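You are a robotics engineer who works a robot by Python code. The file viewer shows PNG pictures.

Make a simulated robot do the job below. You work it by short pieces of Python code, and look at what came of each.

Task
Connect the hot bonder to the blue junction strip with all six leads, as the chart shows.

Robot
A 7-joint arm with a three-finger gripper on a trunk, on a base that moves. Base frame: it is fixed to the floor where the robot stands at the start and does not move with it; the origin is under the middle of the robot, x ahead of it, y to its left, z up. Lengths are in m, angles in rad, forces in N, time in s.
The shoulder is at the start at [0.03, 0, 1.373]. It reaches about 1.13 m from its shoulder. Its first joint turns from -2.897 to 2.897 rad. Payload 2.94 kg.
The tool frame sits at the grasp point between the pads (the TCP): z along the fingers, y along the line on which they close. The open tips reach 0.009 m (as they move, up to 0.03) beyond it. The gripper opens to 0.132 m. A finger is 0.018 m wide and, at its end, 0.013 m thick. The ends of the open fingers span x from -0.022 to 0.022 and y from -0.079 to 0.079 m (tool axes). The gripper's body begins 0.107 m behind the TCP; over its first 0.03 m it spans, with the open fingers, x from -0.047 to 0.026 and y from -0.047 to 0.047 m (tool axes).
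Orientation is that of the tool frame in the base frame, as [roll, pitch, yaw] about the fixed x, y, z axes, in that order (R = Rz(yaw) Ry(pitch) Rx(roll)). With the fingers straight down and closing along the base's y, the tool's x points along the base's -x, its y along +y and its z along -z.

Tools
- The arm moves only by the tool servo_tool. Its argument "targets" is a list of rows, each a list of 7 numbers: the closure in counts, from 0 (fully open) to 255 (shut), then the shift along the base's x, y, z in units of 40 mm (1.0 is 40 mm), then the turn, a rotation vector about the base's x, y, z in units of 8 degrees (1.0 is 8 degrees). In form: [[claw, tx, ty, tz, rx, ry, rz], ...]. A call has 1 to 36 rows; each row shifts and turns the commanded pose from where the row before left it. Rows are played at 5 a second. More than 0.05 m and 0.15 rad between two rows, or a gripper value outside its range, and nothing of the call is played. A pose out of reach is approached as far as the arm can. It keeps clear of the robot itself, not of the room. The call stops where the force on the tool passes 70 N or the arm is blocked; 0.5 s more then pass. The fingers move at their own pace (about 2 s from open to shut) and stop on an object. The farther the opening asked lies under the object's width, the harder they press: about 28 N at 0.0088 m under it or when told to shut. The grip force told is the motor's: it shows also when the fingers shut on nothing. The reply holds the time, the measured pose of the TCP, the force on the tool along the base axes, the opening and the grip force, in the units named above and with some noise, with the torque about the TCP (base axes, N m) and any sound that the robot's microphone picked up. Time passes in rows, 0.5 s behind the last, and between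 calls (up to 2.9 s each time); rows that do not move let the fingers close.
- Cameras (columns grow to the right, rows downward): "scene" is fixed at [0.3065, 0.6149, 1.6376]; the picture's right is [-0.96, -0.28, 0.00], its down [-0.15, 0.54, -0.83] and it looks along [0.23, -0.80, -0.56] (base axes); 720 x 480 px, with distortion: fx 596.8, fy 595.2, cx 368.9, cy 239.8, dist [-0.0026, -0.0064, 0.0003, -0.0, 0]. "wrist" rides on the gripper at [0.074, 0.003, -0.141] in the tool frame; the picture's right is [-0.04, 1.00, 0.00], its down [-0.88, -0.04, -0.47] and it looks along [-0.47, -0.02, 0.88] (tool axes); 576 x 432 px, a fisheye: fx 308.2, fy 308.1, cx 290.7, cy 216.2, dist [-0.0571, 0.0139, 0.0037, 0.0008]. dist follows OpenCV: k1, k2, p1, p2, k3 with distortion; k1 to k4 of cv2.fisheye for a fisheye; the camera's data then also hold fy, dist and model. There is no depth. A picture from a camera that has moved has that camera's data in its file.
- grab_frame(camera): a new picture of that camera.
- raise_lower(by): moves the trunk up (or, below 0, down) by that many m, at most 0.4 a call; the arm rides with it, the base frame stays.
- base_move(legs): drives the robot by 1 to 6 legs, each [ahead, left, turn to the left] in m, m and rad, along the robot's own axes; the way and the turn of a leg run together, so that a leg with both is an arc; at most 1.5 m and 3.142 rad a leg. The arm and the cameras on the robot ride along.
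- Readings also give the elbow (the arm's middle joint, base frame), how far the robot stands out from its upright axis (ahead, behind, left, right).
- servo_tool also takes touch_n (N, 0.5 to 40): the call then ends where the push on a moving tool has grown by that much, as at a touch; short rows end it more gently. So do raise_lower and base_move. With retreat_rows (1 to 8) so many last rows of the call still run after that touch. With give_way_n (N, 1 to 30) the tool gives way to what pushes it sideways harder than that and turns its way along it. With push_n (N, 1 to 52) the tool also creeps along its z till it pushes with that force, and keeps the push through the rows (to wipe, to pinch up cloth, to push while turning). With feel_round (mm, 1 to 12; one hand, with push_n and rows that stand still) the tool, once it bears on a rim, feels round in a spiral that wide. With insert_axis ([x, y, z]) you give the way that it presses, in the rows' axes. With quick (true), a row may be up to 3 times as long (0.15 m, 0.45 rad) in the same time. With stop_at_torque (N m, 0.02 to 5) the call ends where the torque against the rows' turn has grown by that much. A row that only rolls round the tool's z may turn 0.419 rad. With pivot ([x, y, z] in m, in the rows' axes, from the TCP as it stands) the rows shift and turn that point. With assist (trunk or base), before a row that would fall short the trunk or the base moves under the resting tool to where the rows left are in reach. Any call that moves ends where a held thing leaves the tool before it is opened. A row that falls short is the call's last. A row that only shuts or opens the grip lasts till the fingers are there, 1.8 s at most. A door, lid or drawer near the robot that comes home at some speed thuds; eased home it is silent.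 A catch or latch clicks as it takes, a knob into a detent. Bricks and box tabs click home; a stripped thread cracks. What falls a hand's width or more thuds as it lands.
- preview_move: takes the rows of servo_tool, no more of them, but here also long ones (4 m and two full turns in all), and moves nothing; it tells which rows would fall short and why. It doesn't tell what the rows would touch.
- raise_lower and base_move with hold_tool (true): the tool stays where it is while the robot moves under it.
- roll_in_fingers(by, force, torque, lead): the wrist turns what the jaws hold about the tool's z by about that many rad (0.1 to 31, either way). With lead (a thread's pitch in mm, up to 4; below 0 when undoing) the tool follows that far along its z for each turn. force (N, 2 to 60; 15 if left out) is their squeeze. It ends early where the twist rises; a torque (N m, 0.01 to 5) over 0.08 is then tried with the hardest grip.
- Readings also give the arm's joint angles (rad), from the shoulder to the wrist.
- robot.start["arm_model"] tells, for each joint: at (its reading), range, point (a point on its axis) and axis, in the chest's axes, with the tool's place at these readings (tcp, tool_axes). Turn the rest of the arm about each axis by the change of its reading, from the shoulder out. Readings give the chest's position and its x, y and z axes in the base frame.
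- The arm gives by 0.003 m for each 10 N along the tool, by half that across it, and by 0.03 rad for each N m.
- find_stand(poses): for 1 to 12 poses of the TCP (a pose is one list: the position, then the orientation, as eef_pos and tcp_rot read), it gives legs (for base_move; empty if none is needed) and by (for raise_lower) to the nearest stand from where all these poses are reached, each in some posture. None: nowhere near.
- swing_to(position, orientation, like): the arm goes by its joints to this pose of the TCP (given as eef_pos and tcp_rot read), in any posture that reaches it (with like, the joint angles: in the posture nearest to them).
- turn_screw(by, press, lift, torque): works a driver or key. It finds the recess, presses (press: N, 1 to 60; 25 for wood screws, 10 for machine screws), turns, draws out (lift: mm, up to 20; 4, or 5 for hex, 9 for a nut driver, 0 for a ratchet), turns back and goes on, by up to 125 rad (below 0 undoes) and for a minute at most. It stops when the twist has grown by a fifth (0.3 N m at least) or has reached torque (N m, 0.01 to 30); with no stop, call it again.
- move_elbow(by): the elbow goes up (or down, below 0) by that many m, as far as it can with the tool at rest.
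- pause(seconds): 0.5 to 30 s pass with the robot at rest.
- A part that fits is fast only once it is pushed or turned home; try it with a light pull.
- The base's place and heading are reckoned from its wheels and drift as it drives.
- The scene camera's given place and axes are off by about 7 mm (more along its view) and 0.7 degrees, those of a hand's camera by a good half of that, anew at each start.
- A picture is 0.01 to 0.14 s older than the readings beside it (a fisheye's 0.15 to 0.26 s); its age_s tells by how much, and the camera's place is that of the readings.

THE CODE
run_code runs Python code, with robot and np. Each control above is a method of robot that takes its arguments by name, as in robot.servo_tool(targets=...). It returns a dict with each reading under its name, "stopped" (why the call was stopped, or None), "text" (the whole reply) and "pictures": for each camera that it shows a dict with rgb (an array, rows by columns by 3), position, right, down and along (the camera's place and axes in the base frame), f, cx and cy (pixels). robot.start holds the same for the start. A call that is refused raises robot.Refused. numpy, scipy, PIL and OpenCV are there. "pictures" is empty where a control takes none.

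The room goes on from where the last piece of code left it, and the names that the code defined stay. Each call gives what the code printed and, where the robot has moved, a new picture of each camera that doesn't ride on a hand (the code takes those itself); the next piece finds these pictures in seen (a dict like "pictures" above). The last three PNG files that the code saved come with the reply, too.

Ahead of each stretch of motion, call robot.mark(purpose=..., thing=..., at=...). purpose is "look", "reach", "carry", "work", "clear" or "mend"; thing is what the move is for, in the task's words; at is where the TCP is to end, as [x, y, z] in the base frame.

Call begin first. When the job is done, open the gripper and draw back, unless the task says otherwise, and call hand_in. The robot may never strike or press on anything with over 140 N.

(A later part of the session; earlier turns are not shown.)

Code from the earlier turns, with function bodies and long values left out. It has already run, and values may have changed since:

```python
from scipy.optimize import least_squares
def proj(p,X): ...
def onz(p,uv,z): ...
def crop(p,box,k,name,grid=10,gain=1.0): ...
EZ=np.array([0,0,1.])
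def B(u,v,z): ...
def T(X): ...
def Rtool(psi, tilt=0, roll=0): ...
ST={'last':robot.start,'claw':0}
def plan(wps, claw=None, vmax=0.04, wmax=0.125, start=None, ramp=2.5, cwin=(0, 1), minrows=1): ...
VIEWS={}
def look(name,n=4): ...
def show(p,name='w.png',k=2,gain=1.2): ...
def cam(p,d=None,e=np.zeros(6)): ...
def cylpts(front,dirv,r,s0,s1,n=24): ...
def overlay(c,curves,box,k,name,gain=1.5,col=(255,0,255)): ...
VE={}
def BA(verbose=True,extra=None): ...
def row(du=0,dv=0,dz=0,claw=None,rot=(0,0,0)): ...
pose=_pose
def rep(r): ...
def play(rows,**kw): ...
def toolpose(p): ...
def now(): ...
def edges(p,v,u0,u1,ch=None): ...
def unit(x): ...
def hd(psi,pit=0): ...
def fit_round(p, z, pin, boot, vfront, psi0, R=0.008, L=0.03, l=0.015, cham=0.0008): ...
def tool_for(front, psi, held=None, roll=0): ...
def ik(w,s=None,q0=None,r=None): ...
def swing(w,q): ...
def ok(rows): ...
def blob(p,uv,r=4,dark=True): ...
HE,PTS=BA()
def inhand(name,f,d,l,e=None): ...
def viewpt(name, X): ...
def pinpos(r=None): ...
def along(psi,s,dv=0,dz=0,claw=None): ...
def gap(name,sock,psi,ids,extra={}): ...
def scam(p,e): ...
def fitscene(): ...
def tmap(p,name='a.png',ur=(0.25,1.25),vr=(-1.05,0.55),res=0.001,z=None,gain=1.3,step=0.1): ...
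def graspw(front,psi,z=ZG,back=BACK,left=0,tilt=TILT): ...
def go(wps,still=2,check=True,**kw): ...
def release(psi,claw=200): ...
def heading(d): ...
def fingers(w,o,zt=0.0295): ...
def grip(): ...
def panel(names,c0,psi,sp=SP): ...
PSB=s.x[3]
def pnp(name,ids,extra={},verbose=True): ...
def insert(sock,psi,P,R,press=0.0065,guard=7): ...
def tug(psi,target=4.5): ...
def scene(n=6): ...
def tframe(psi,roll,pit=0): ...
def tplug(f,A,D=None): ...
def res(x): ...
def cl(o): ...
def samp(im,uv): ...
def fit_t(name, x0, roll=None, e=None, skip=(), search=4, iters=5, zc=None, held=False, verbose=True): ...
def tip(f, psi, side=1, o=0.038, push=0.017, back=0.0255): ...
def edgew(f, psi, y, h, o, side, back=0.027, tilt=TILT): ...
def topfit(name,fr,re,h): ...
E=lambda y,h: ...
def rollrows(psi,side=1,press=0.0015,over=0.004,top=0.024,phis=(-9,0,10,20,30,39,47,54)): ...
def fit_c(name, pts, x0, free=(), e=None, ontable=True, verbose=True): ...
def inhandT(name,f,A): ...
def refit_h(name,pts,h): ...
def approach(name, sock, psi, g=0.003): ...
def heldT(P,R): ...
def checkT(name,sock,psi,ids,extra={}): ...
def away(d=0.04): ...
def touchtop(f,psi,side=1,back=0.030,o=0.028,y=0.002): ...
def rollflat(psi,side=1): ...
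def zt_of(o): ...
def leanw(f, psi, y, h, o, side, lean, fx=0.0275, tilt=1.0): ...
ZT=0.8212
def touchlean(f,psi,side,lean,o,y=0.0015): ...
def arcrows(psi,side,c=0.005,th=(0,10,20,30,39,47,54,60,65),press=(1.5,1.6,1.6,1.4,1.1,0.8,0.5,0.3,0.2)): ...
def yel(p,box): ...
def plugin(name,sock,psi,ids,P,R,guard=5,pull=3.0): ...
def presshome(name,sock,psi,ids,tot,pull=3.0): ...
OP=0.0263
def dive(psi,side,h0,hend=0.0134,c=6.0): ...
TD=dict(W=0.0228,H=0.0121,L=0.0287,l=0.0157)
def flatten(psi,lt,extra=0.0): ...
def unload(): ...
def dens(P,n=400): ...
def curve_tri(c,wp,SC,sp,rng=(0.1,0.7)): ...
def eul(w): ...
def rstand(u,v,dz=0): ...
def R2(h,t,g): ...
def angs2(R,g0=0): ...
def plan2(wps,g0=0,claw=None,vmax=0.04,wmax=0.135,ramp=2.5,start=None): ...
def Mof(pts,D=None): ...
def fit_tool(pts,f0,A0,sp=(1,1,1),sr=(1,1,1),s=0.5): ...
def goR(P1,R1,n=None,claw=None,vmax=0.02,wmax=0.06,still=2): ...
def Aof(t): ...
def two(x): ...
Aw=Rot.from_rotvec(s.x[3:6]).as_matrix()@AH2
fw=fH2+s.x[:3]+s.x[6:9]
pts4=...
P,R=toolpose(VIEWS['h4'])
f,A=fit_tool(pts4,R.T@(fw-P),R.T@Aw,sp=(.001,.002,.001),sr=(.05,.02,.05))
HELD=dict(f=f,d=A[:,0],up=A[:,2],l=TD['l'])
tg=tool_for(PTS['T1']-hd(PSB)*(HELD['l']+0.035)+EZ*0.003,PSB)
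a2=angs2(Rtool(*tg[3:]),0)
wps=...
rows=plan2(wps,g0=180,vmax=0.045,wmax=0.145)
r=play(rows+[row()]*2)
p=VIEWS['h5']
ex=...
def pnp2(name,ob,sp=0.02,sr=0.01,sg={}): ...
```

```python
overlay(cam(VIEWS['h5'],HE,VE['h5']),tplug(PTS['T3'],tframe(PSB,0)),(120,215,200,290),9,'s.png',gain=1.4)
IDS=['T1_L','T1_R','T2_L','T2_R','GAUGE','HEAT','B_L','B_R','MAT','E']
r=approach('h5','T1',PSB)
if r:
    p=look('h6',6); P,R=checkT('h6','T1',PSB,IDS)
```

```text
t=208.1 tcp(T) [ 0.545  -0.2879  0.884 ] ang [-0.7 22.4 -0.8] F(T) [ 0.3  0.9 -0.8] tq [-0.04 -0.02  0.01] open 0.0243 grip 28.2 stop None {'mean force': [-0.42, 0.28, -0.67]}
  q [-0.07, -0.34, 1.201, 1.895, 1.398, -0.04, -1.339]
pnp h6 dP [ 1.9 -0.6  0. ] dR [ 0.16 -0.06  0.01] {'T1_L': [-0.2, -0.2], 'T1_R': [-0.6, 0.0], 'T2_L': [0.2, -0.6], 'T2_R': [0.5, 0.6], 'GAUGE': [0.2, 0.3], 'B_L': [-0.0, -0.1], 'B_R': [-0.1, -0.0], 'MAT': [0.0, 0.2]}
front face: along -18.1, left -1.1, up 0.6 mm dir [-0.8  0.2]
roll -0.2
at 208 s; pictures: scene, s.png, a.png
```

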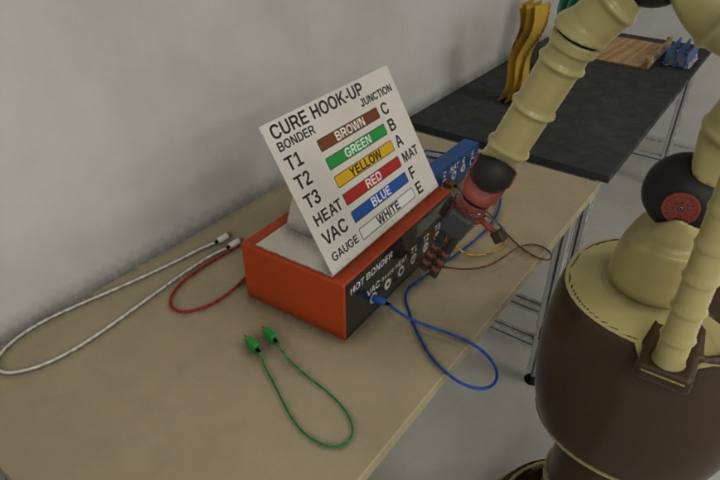

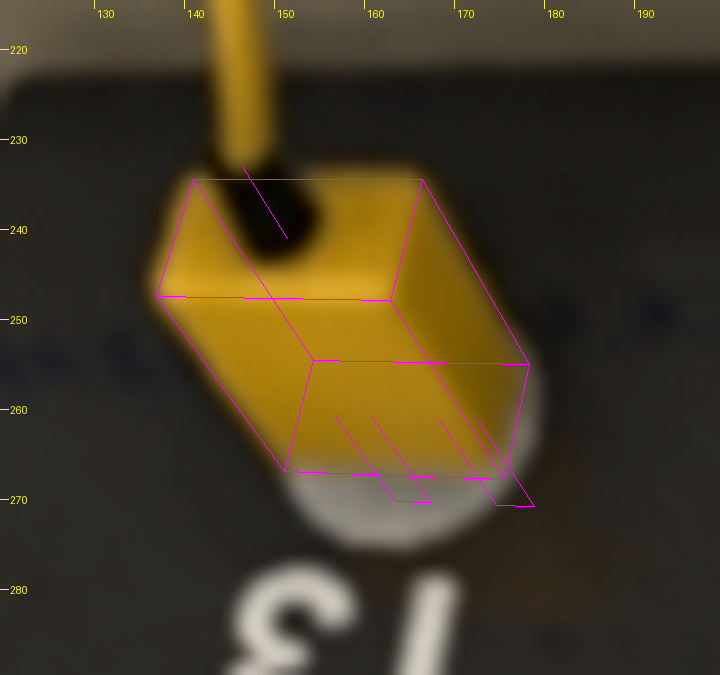

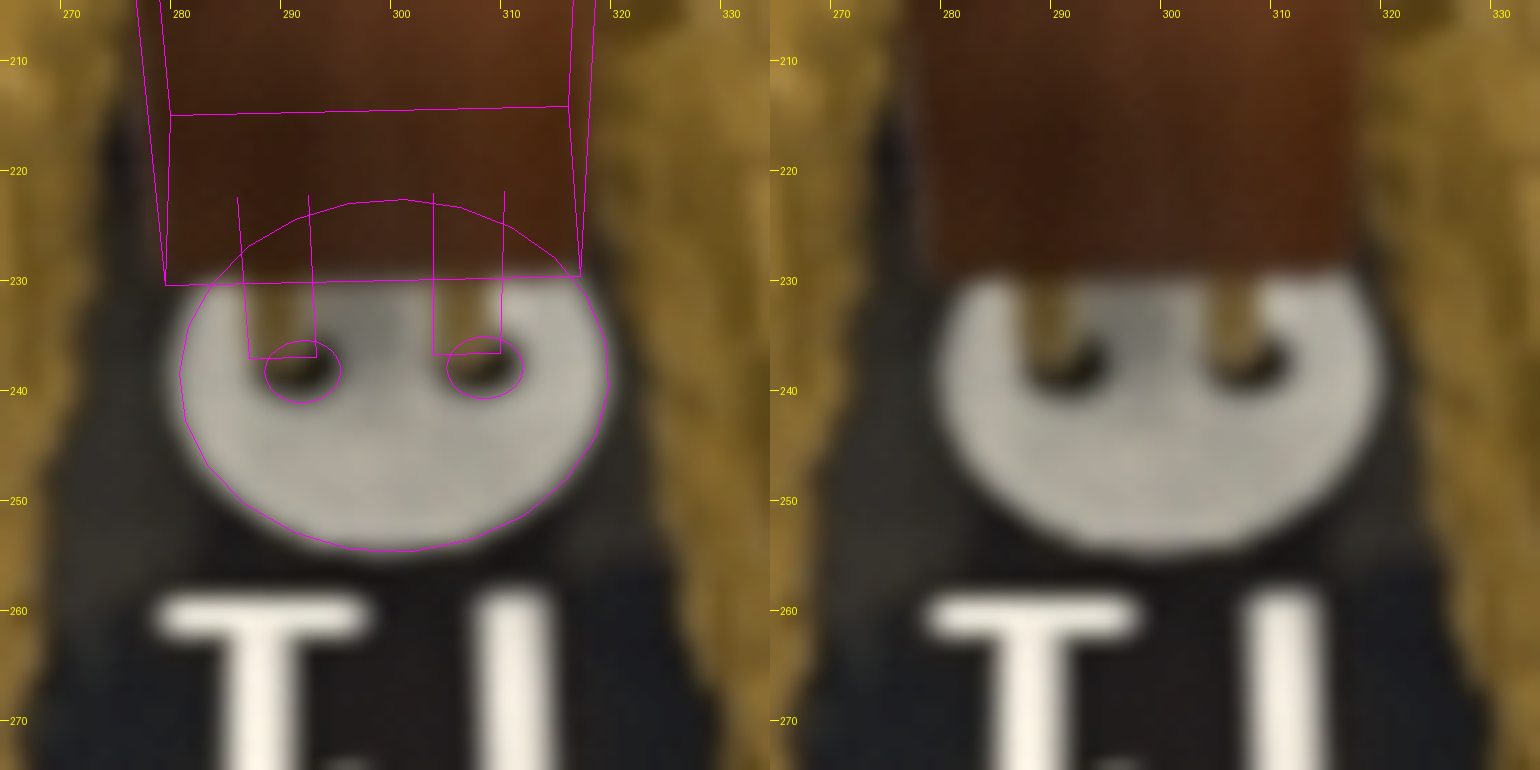

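```python
okk,p=plugin('h7','T1',PSB,['T2_L','T2_R','GAUGE','HEAT','B_L','B_R','MAT','E'],P+EZ*0.0003,R,guard=8,pull=3.5)
```

```text
t=209.8 tcp(T) [ 0.5559 -0.2863  0.8827] ang [-0.8 21.9 -1. ] F(T) [-2.9  0.3 -2. ] tq [-0.05  0.11  0.04] open 0.0243 grip 27.5 stop None {}
t=211.3 tcp(T) [ 0.5639 -0.2852  0.8835] ang [-0.7 21.6 -0.9] F(T) [-12.6   0.7   2.2] tq [-0.02  0.13  0.09] open 0.0243 grip 27.3 stop None {'mean force': [-11.3, 3.81, 0.92], 'heard': 'snap'}
snap True
drop B_L
pnp h7a dP [ 1.4 -1.8 -0.3] dR [ 0.01  0.03 -0.03] {'T2_L': [0.4, -0.1], 'T2_R': [-0.4, 0.1], 'GAUGE': [-0.1, 0.0], 'B_R': [-0.2, -0.1], 'MAT': [0.2, 0.1]}
front face: along 0.2, left 0.5, up -0.8 mm dir [-0.8 -0.7]
t=212.3 tcp(T) [ 0.5638 -0.2851  0.8832] ang [-0.7 22.2 -0.9] F(T) [ 2.7 -1.  -1.7] tq [-0.08  0.08  0.04] open 0.0243 grip 28.6 stop None {'mean force': [1.15, -1.41, -1.7]}
pull 2.7419409557803087
drop B_L
pnp h7b dP [ 1.5 -2.  -0.4] dR [0.13 0.14 0.07] {'T2_L': [0.4, 0.0], 'T2_R': [-0.5, 0.2], 'GAUGE': [-0.1, -0.1], 'B_R': [-0.1, -0.2], 'MAT': [0.2, 0.0]}
front face: along 0.2, left 0.4, up -0.9 mm dir [-0.8 -0.2]
at 212 s; pictures: scene, a.png
```

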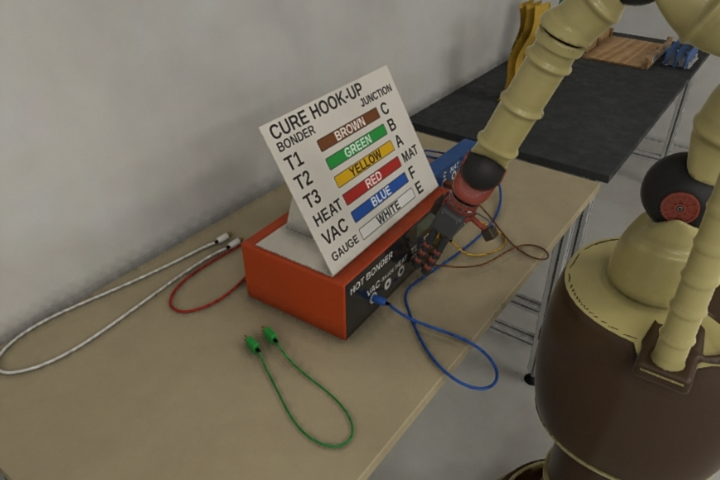

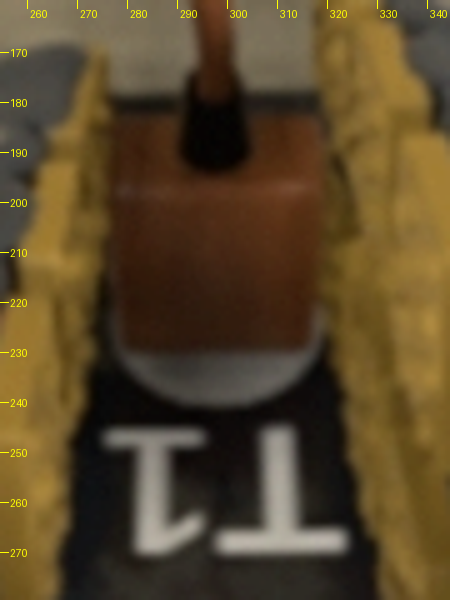

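```python
SC=scene(10); crop(SC,(230,315,295,365),16,'s.png',gain=1.5,grid=5)
tmap(SC,'a.png',ur=(0.35,0.9),vr=(-0.45,0.35),res=0.0006,step=0.05)
```

```text
at 212 s; pictures: s.png, a.png
```

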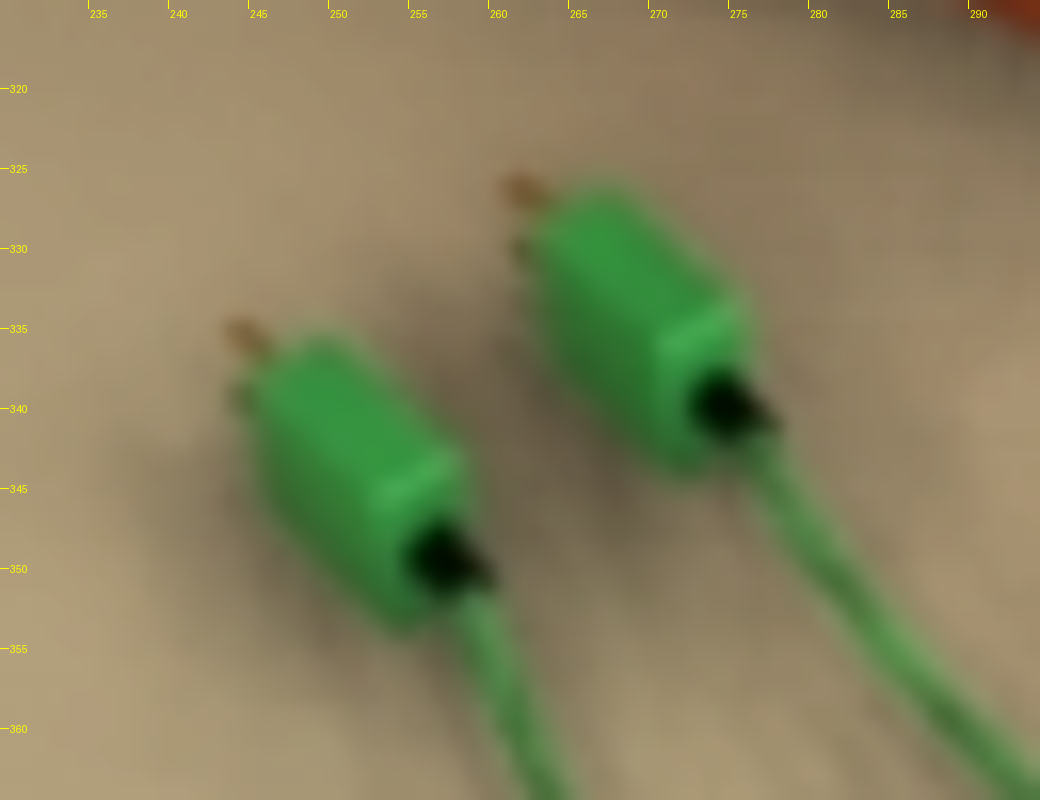

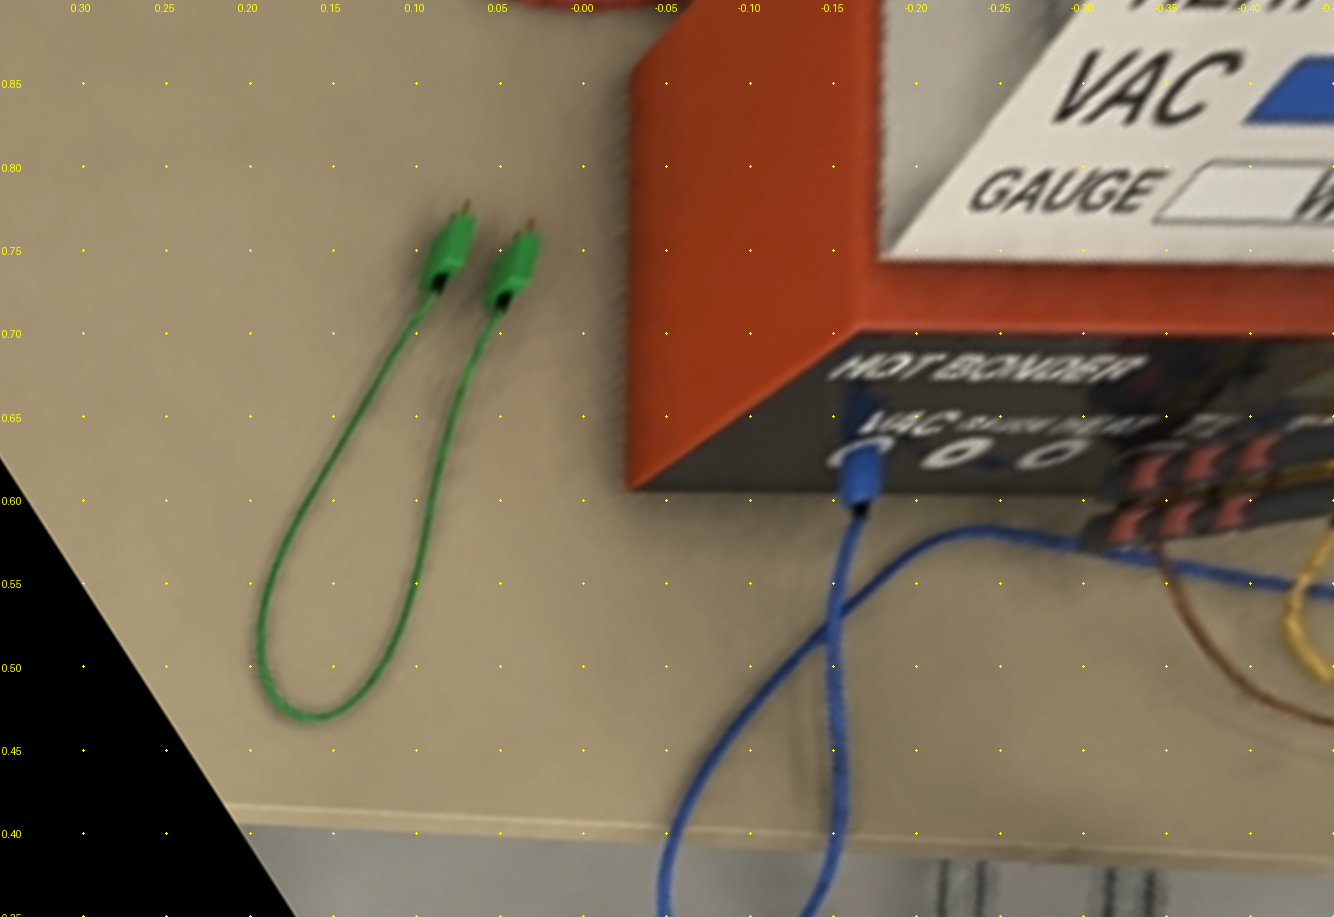

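```python
def topS(fr,re,h=0.0228):
    a=onz(SC,fr,ZT+h); b=onz(SC,re,ZT+h); print(T(a),heading(a-b),np.linalg.norm(a-b)); a[2]=ZT+h/2; return a,heading(a-b)
gR,pR=topS((265.6,327.3),(273.4,334.8)); gL,pL=topS((247.7,336.6),(255.7,344.1))
print('spacing',(gL-gR)@hd(pR+90),(gL-gR)@hd(pR))
release(PSB,cl(0.034))
hv=leanw(gR,pR,0.008,0.045,OP,-1,19,fx=0.026); print(np.round(hv,3))
robot.mark(purpose='reach',thing='green lead plug',at=[float(x) for x in B(*hv[:3])])
r=go([away(0.045),(0.51,-0.20,0.965,-3,16,-2),(0.56,-0.02,0.96,-8,8,-10),(0.70,0.06,0.92,-13,2,-18),hv],claw=cl(0.0268),cwin=(0.3,0.8))
if r:
    p=look('g1',6); show(p,'w.png',2,1.4); crop(p,(250,150,400,260),8,'a.png',gain=1.8,grid=5)
```

```text
[0.7439 0.045  0.844 ] -17.106510977227828 0.027724208803938874
[0.7553 0.0836 0.844 ] -15.263935840441265 0.027453726209835567
spacing 0.040294545279044774 -0.0004692070611661235
t=213.0 tcp(T) [ 0.5652 -0.2855  0.883 ] ang [-0.6 22.  -1. ] F(T) [-0.9 -0.4  0.3] tq [-0.03  0.01  0.01] open 0.0336 grip 0.1 stop None {'mean force': [0.72, 0.0, -0.34]}
[  0.723   0.066   0.889 -17.107   1.    -19.   ]
NOT PLAYED: 18 would fall short: row 14, 15 (row 14: joint 5 at its end (1 is at the shoulder); short by 0.039 m and 0.052 rad; another posture of the arm reaches the last pose; with assist the robot looks for a place from which the rows are in reach)
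at 213 s; pictures: scene
```

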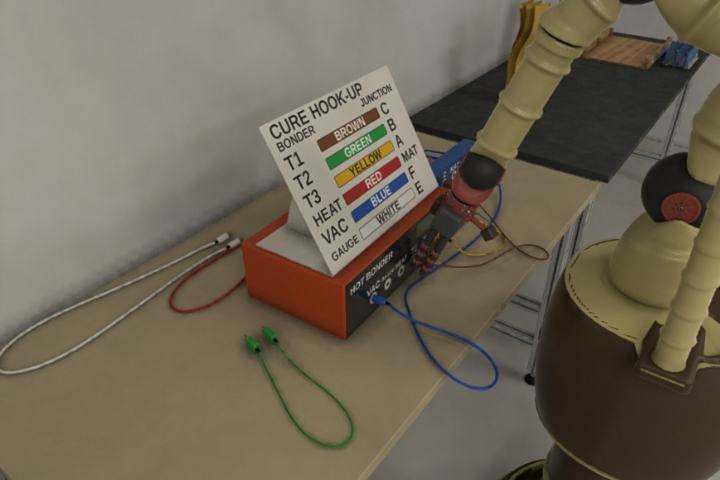

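```python
print(ST['last']['joint angles'])
a0=away(0.045); a0[4]-=4; a0[5]+=4
cands=[[a0,(0.51,-0.20,0.965,-3,6,7),(0.56,-0.02,0.96,-8,0,0),(0.70,0.06,0.92,-13,1,-16),hv],
       [a0,(0.51,-0.20,0.965,-3,4,3),(0.56,-0.02,0.96,-8,0,-5),(0.70,0.06,0.92,-13,1,-17),hv]]
for w in cands:
    rows=plan(w,claw=cl(0.0268),cwin=(0.3,0.8)); print(len(rows),ok(rows))
```

```text
[-0.073, -0.241, 1.124, 1.881, 1.391, -0.042, -1.33]
16 (True, 'every row is in reach')
16 (True, 'every row is in reach')
at 213 s; pictures: scene
```

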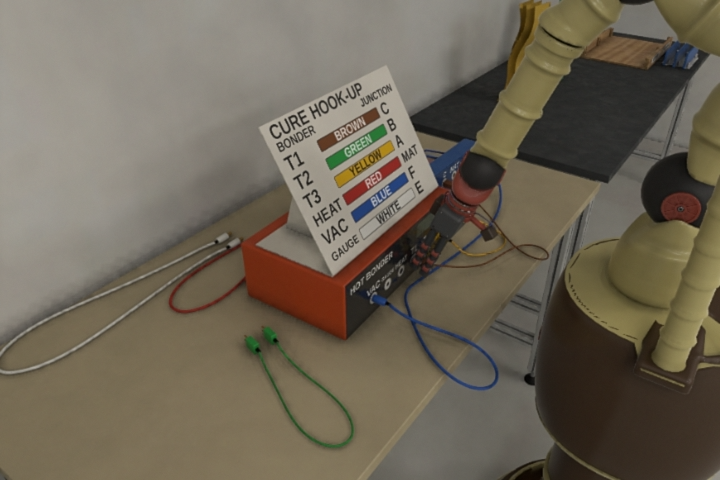

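```python
r=go([a0,(0.51,-0.19,0.96,-3,5,5),(0.555,0.025,0.955,-8,0,-4),(0.68,0.08,0.925,-14,1,-17),hv],claw=cl(0.0268),cwin=(0.3,0.8))
if r:
    p=look('g1',6); show(p,'w.png',2,1.4); crop(p,(240,140,390,250),8,'a.png',gain=1.8,grid=5)
```

```text
t=218.0 tcp(T) [0.7239 0.0656 0.8874] ang [-17.1   1.3 -18.7] F(T) [ 0.4 -0.2  0.3] tq [-0.02  0.02  0.  ] open 0.0268 grip 0.1 stop None {'mean force': [0.62, -0.17, -0.55]}
  q [-0.642, 1.141, -0.234, 1.325, -0.23, 1.164, 1.042]
at 218 s; pictures: scene, w.png, a.png
```

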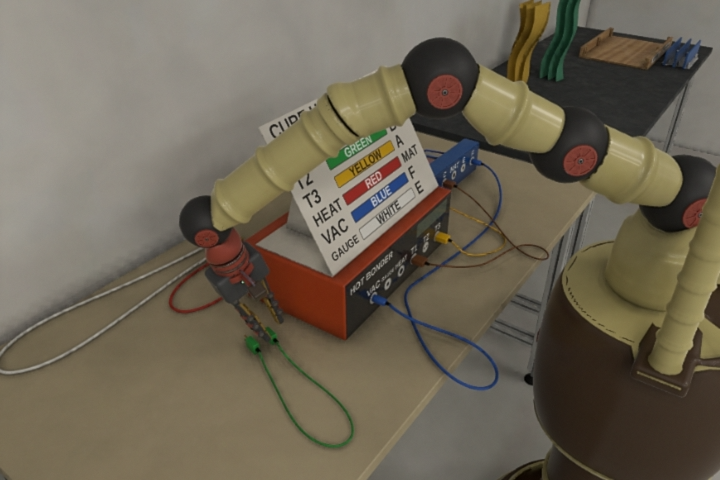

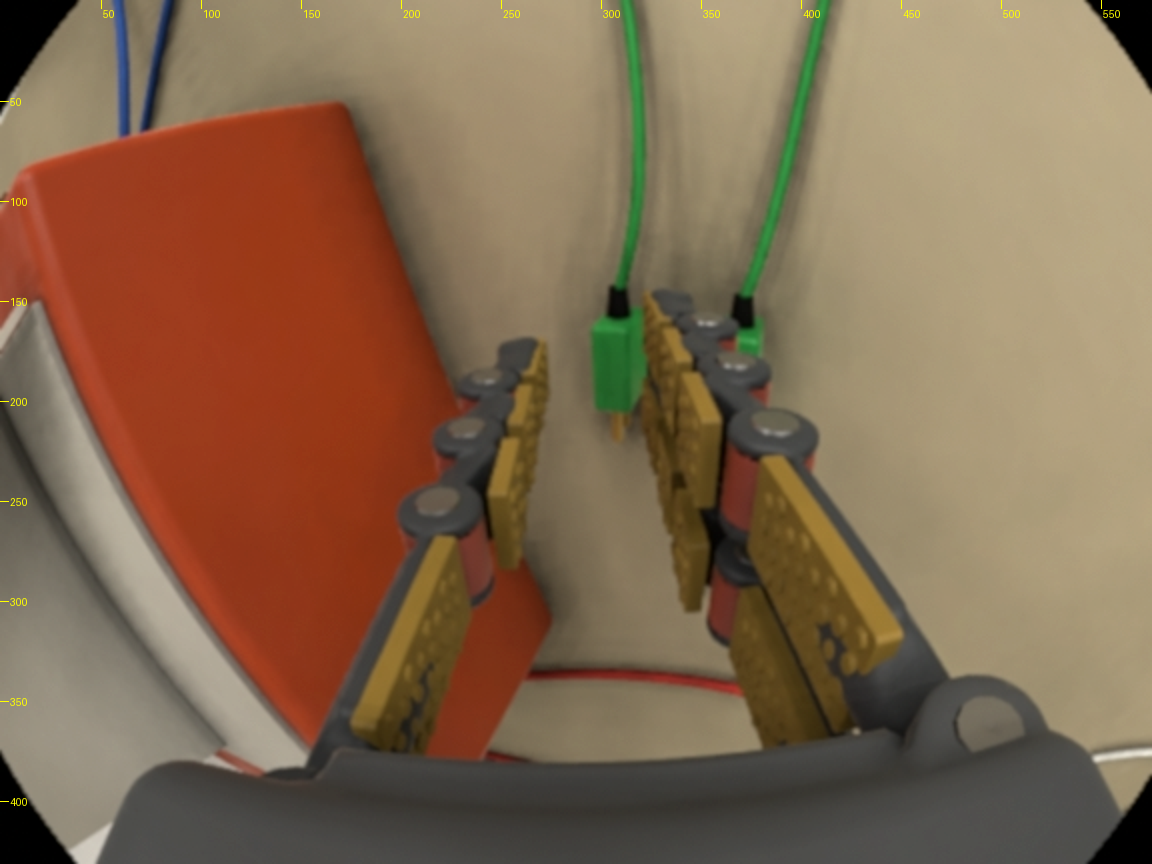

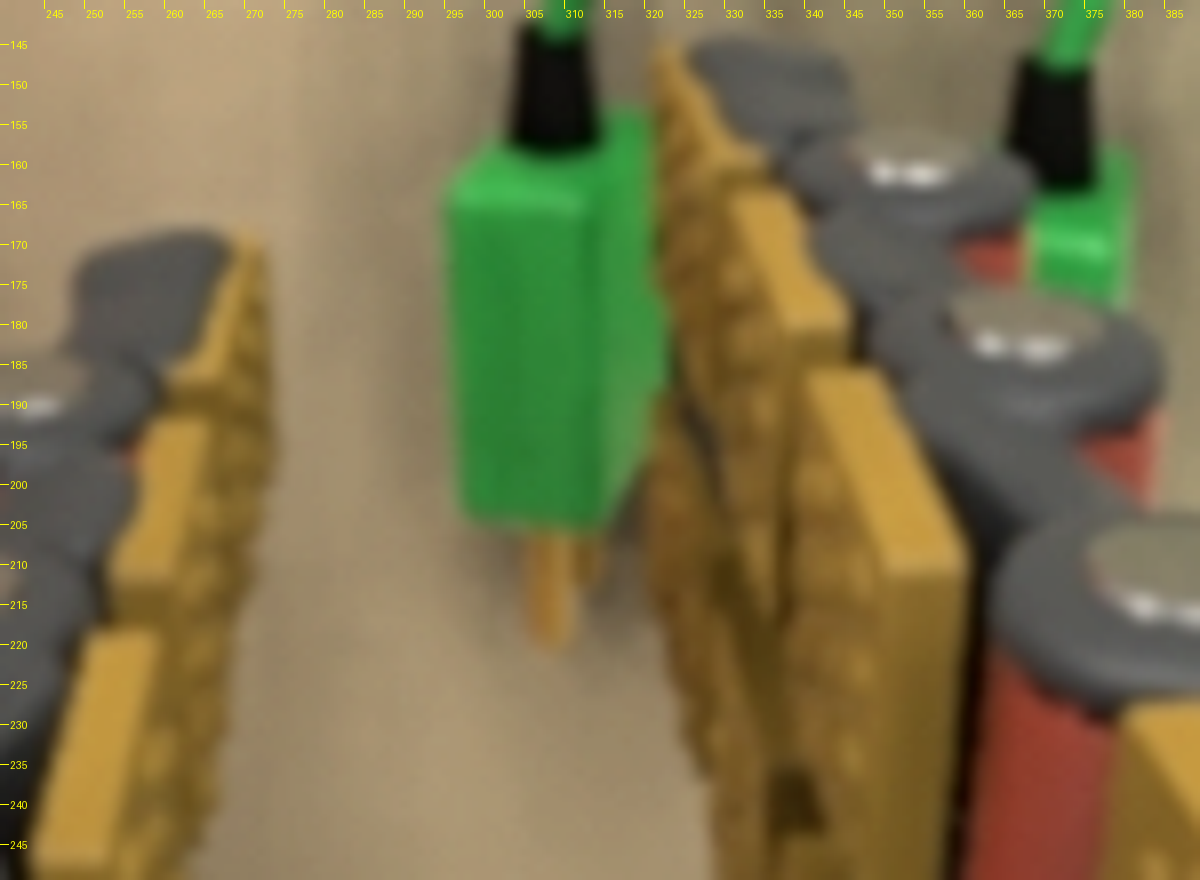

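```python
pts=[((-1,1,1),(294.6,163.2)),((-1,1,-1),(313.3,164.5)),((1,1,1),(297,204.6)),((1,1,-1),(314.3,206)),((-1,-1,-1),(320.8,152.7)),(('pin',1),(308.5,220)),(('pin',-1),(312.5,212.3))]
x,f,A=fit_c('g1',pts,list(T(gR))+[pR,90,0]); gR1,pR1=f,x[3]
c=cam(VIEWS['g1']); bl=onz(c,(371.5,147.5),ZT+0.0114); br=onz(c,(309,143.5),ZT+0.0114); print('spacing',(bl-br)@hd(pR1+90),(bl-br)@hd(pR1))
gL1=f+(bl-br)
overlay(c,tplug(f,A)+tplug(gL1,A),(240,140,390,250),8,'a.png',gain=1.8)
```

```text
fit g1 [  0.7431   0.0497   0.8326 -16.1679  88.0337  -1.8011] sd [0.0003 0.0003 0.0005 0.4809 1.012  0.6894] [-0.4  0.2  0.1  0.1 -0.3 -0.5  0.4 -0.2  0.3 -0.5  0.1  0.6 -0.2  0.3 -0.5 -0.2]
spacing 0.03962815007890192 -0.0004062889668489851
at 218 s; pictures: a.png
```

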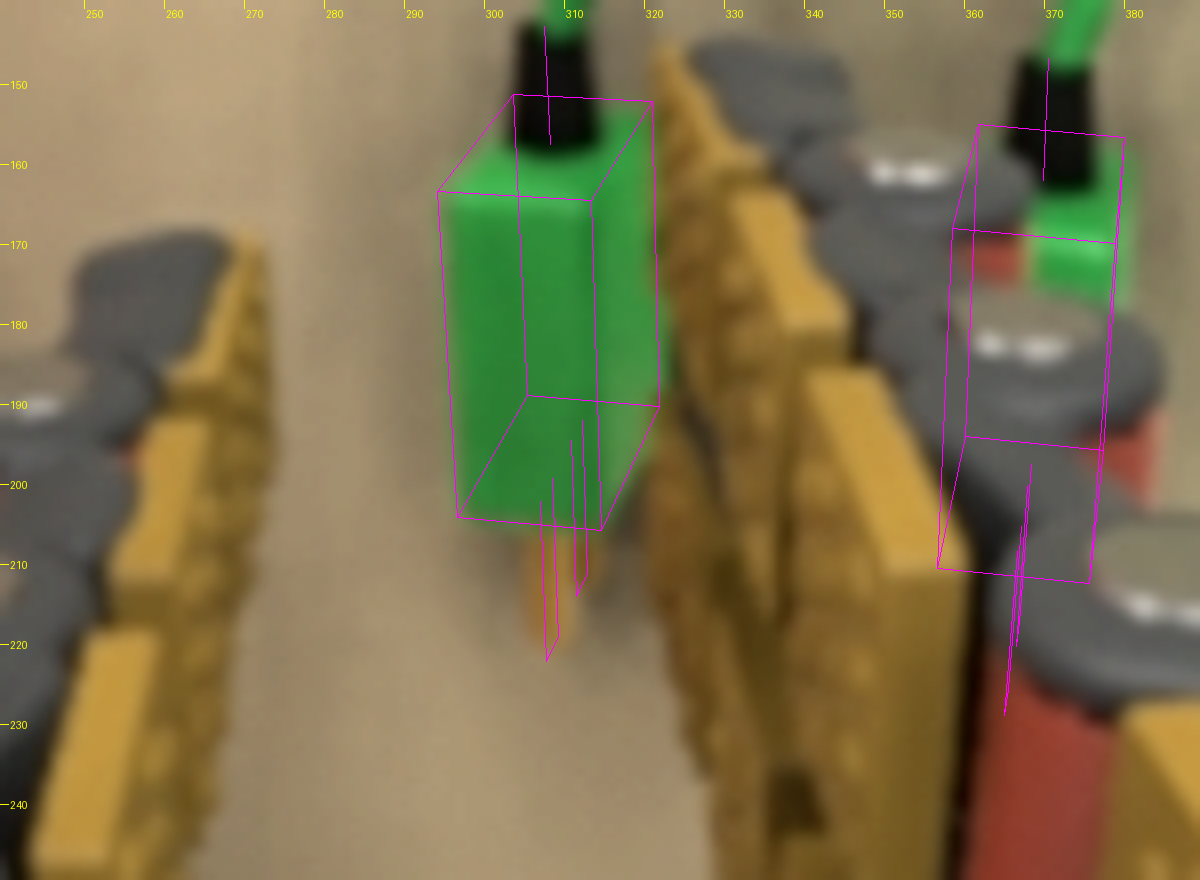

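```python
def edgeof(f,psi,side,o):
    P,R=pose(); X=P+R@np.array([-0.013 if side>0 else -0.004,side*o/2,zt_of(o)]); print('edge h %.1f y %.1f'%((X[2]-0.821)*1000,(X-f)@hd(psi+90)*side*1000)); return X[2]-0.821
w1=leanw(gR1,pR1,0.009,0.030,OP,-1,19,fx=0.026); g=leanw(gR1,pR1,-0.0003,0.0275,OP,-1,19,fx=0.026)
robot.mark(purpose='work',thing='lay the green plug flat and grasp it',at=[float(q) for q in B(*g[:3])+hd(pR1-90)*0.017-EZ*0.014])
rows=plan([w1,g],vmax=0.005,wmax=0.05,ramp=0)+[row(0,0,-0.001)]*8; o,t=ok(rows); print(t)
if o:
    r=play(rows,touch_n=1.5); h0=edgeof(gR1,pR1,-1,OP); p=look('g2',4); crop(p,(220,140,370,250),8,'a.png',gain=1.8,grid=5)
```

```text
every row is in reach
t=220.0 tcp(T) [0.7232 0.0783 0.8715] ang [-16.5   0.8 -19.2] F(T) [-0.1 -0.1  0.5] tq [ 0.03 -0.01  0.  ] open 0.0268 grip 0.0 stop stopped in row 8: the force on the tool changed by as much as was asked; the commanded pose now lies on the row's line, as far along as the tool got {}
edge h 27.4 y 0.0
at 220 s; pictures: scene, a.png
```

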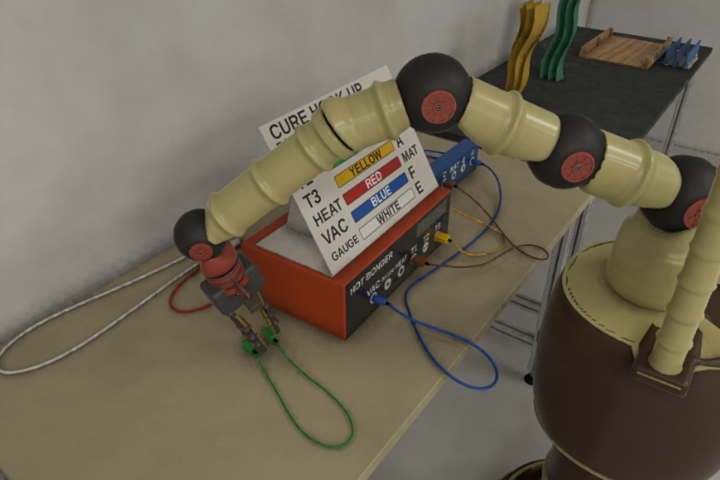

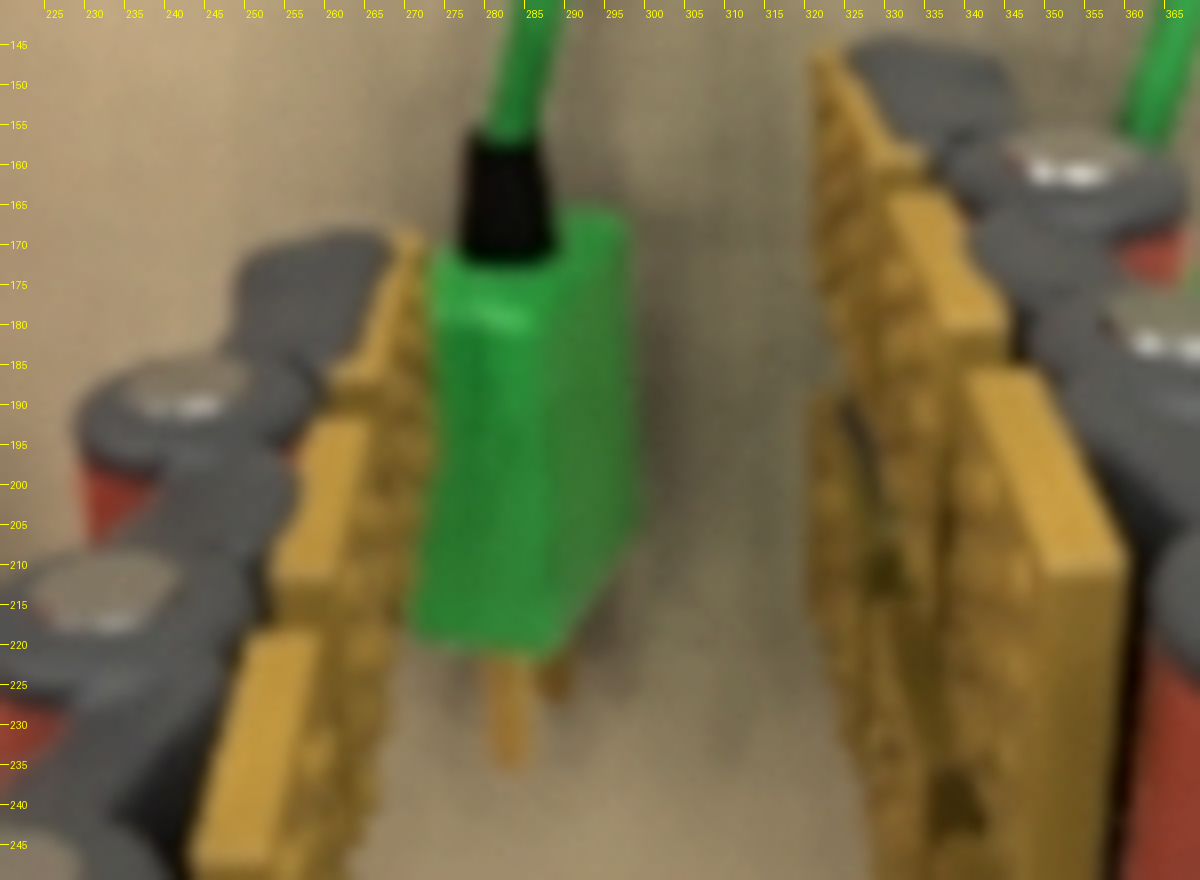

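```python
r=play([along(pR1,0,0.0008,-0.001)]+[row(0,0,-0.001)]*6,touch_n=2.0); h0=edgeof(gR1,pR1,-1,OP); p=look('g3',4); crop(p,(220,140,370,250),8,'a.png',gain=1.8,grid=5)
```

```text
t=221.2 tcp(T) [0.7241 0.079  0.8717] ang [-16.5   0.8 -19.2] F(T) [ 0.5 -1.4  0.5] tq [ 0.03 -0.05  0.03] open 0.0268 grip 0.0 stop stopped in row 4: the force on the tool changed by as much as was asked; the commanded pose now lies on the row's line, as far along as the tool got {}
edge h 27.6 y -0.9
at 221 s; pictures: scene, a.png
```

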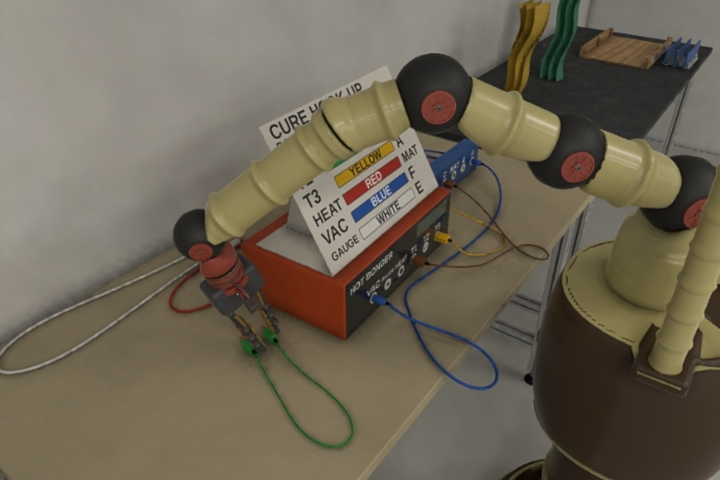

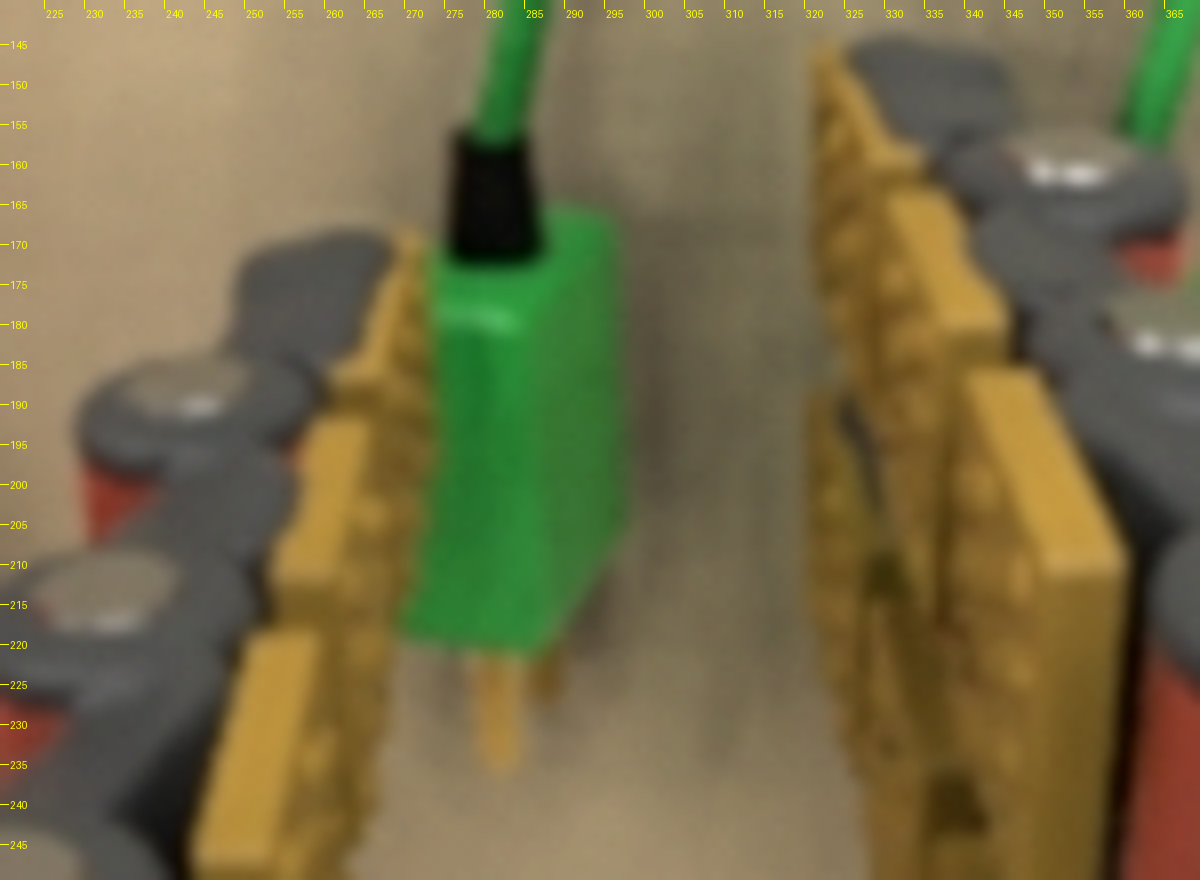

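```python
SC=scene(10); crop(SC,(220,290,300,370),12,'s.png',gain=1.6,grid=5); crop(VIEWS['g3'],(300,120,430,250),7,'w.png',gain=1.8)
print(ST['last']['text'])
```

```text
clock: 221.2
eef_pos: [0.7148, -0.1399, 0.8717]
tcp_rot: [-2.807, 0.014, 2.556]
wrist_force: [0.1, -1.5, 0.5]
torque: [0.01, -0.06, 0.03]
opening: 0.0268
finger_force: 0.0
joint angles: [-0.658, 1.183, -0.227, 1.269, -0.227, 1.18, 1.045]
elbow: [0.4191, -0.1887, 1.3488]
joints allow a turn about the tool's z of: [1.92, -4.014]
trunk travel left (down, up): [-0.235, 0.305]
robot x, y, heading: [0.0005, -0.3203, -0.317]
stands out: [0.706, 0.281, 0.54, 0.272]
chest position: [0.0091, -0.3129, 1.1694]
chest axes: [[0.9506, -0.3103, -0.0056], [0.3102, 0.9506, -0.0046], [0.0067, 0.0026, 1.0]]
stopped in row 4: the force on the tool changed by as much as was asked; the commanded pose now lies on the row's line, as far along as the tool got
at 221 s; pictures: s.png, w.png
```

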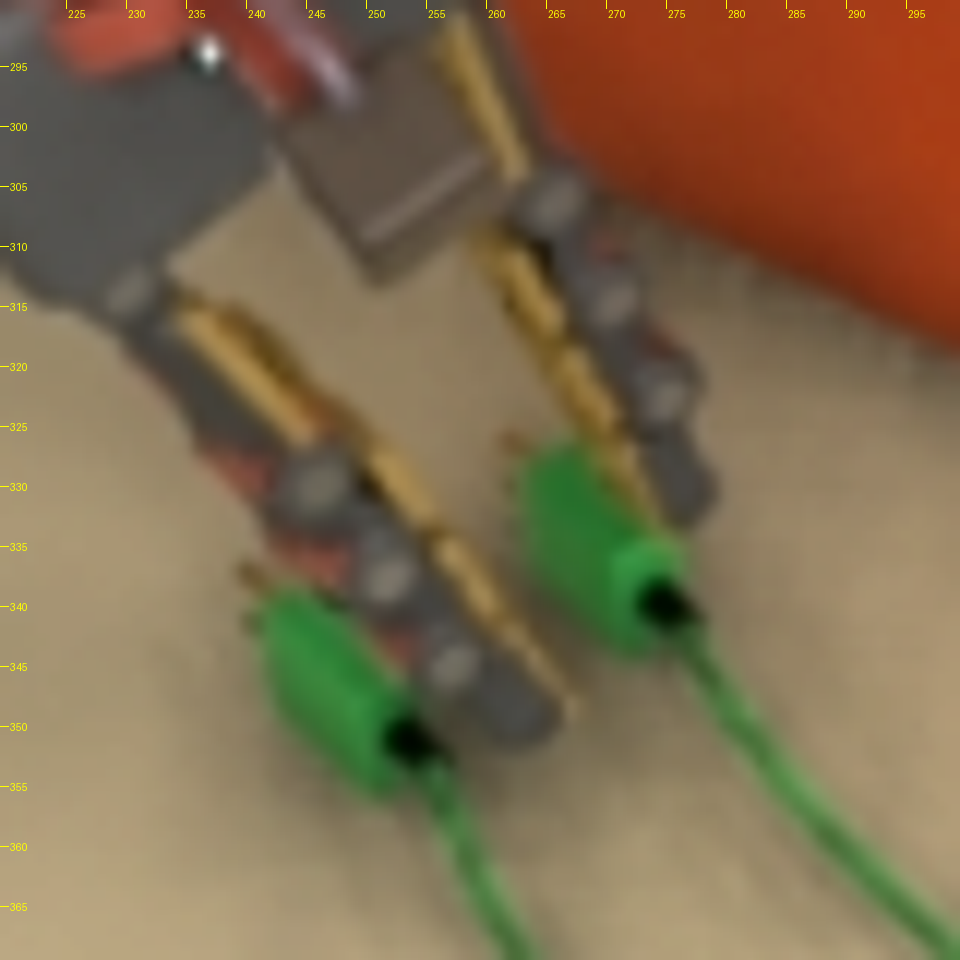

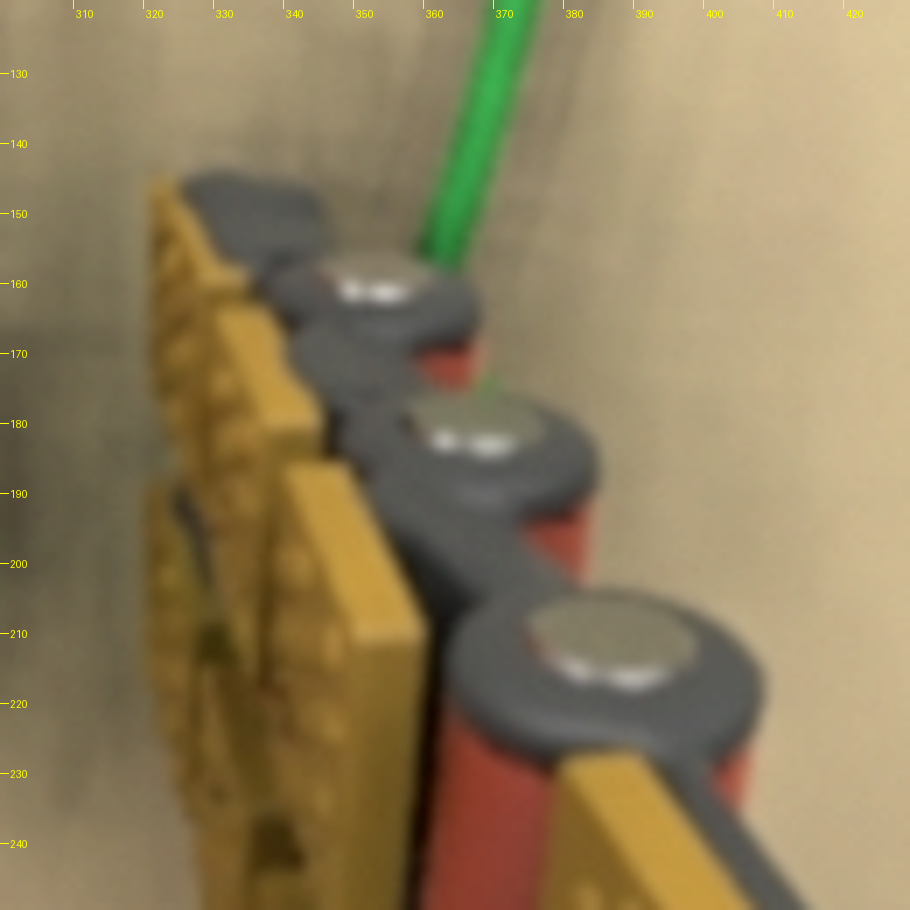

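```python
pts3=[((-1,1,-1),(285.5,179.5)),((1,1,1),(269.5,219.3)),((1,1,-1),(287.5,221.5)),((-1,-1,-1),(296.3,165.7)),((1,-1,-1),(298,206)),(('pin',1),(282,235)),(('pin',-1),(288,226.5))]
x3,f3,A3=fit_c('g3',pts3,list(T(gR1))+[pR1,90,0],ontable=False)
x1,f1,A1=fit_c('g1',pts,list(T(gR1))+[pR1,90,0],ontable=False)
def two(x):
    A=tframe(*x[3:6]); f=B(*x[:3])
    return np.concatenate([(proj(cam(VIEWS[nm]),Mof(pt)@A.T+f+sh*x[6:9])-np.array([uv for k,uv in pt])).ravel()/0.5 for nm,pt,sh in(('g1',pts,0),('g3',pts3,1))]+[x[6:9]/0.0005])
s=least_squares(two,np.r_[x1,0,0,0],x_scale=[.001]*3+[1]*3+[.001]*3); print(s.x,np.sqrt(np.diag(np.linalg.inv(s.jac.T@s.jac))))
```

```text
fit g3 [  0.7449   0.0477   0.8303 -16.8852  88.5678  -0.7323] sd [0.0007 0.0009 0.0016 0.5399 0.8947 0.7173] [-0.1  0.1  0.  -0.4 -0.2 -0.2  0.4  0.4 -0.3 -1.2  0.6  0.5 -0.3  0.7 -0.2]
fit g1 [  0.7438   0.0489   0.8307 -15.9971  88.0908  -1.3845] sd [0.0007 0.0007 0.0017 0.5078 1.0265 0.7831] [-0.2  0.3  0.   0.1 -0.2 -0.7  0.3 -0.4  0.2 -0.1  0.1  0.4 -0.2  0.3 -0.4]
[  0.7439   0.0488   0.8307 -16.4719  88.348   -1.2041   0.0005  -0.0007   0.0005] [0.0004 0.0005 0.001  0.3097 0.5592 0.4716 0.0002 0.0003 0.0004]
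at 221 s; pictures: none, as the robot has not moved
```

```python
gR1=B(0.7440,0.0486,0.8315); pR1=-16.5
r=play([along(pR1,0,0.002,0.0005),along(pR1,0,0.002,0),along(pR1,0,0.0005,0),along(pR1,0,-0.002,-0.0003),along(pR1,0,-0.002,-0.001),along(pR1,0,-0.0007,-0.001)]+[row(0,0,-0.001)]*7,touch_n=2.0)
h0=edgeof(gR1,pR1,-1,OP); p=look('g4',4); crop(p,(220,140,370,250),8,'a.png',gain=1.8,grid=5)
```

```text
t=224.2 tcp(T) [0.7222 0.0803 0.8673] ang [-16.5   0.8 -19.2] F(T) [-0.1 -0.6  0.8] tq [-0.01  0.02  0.  ] open 0.0268 grip 0.1 stop stopped in row 12: the force on the tool changed by as much as was asked; the commanded pose now lies on the row's line, as far along as the tool got {}
edge h 23.2 y -2.2
at 224 s; pictures: scene, a.png
```

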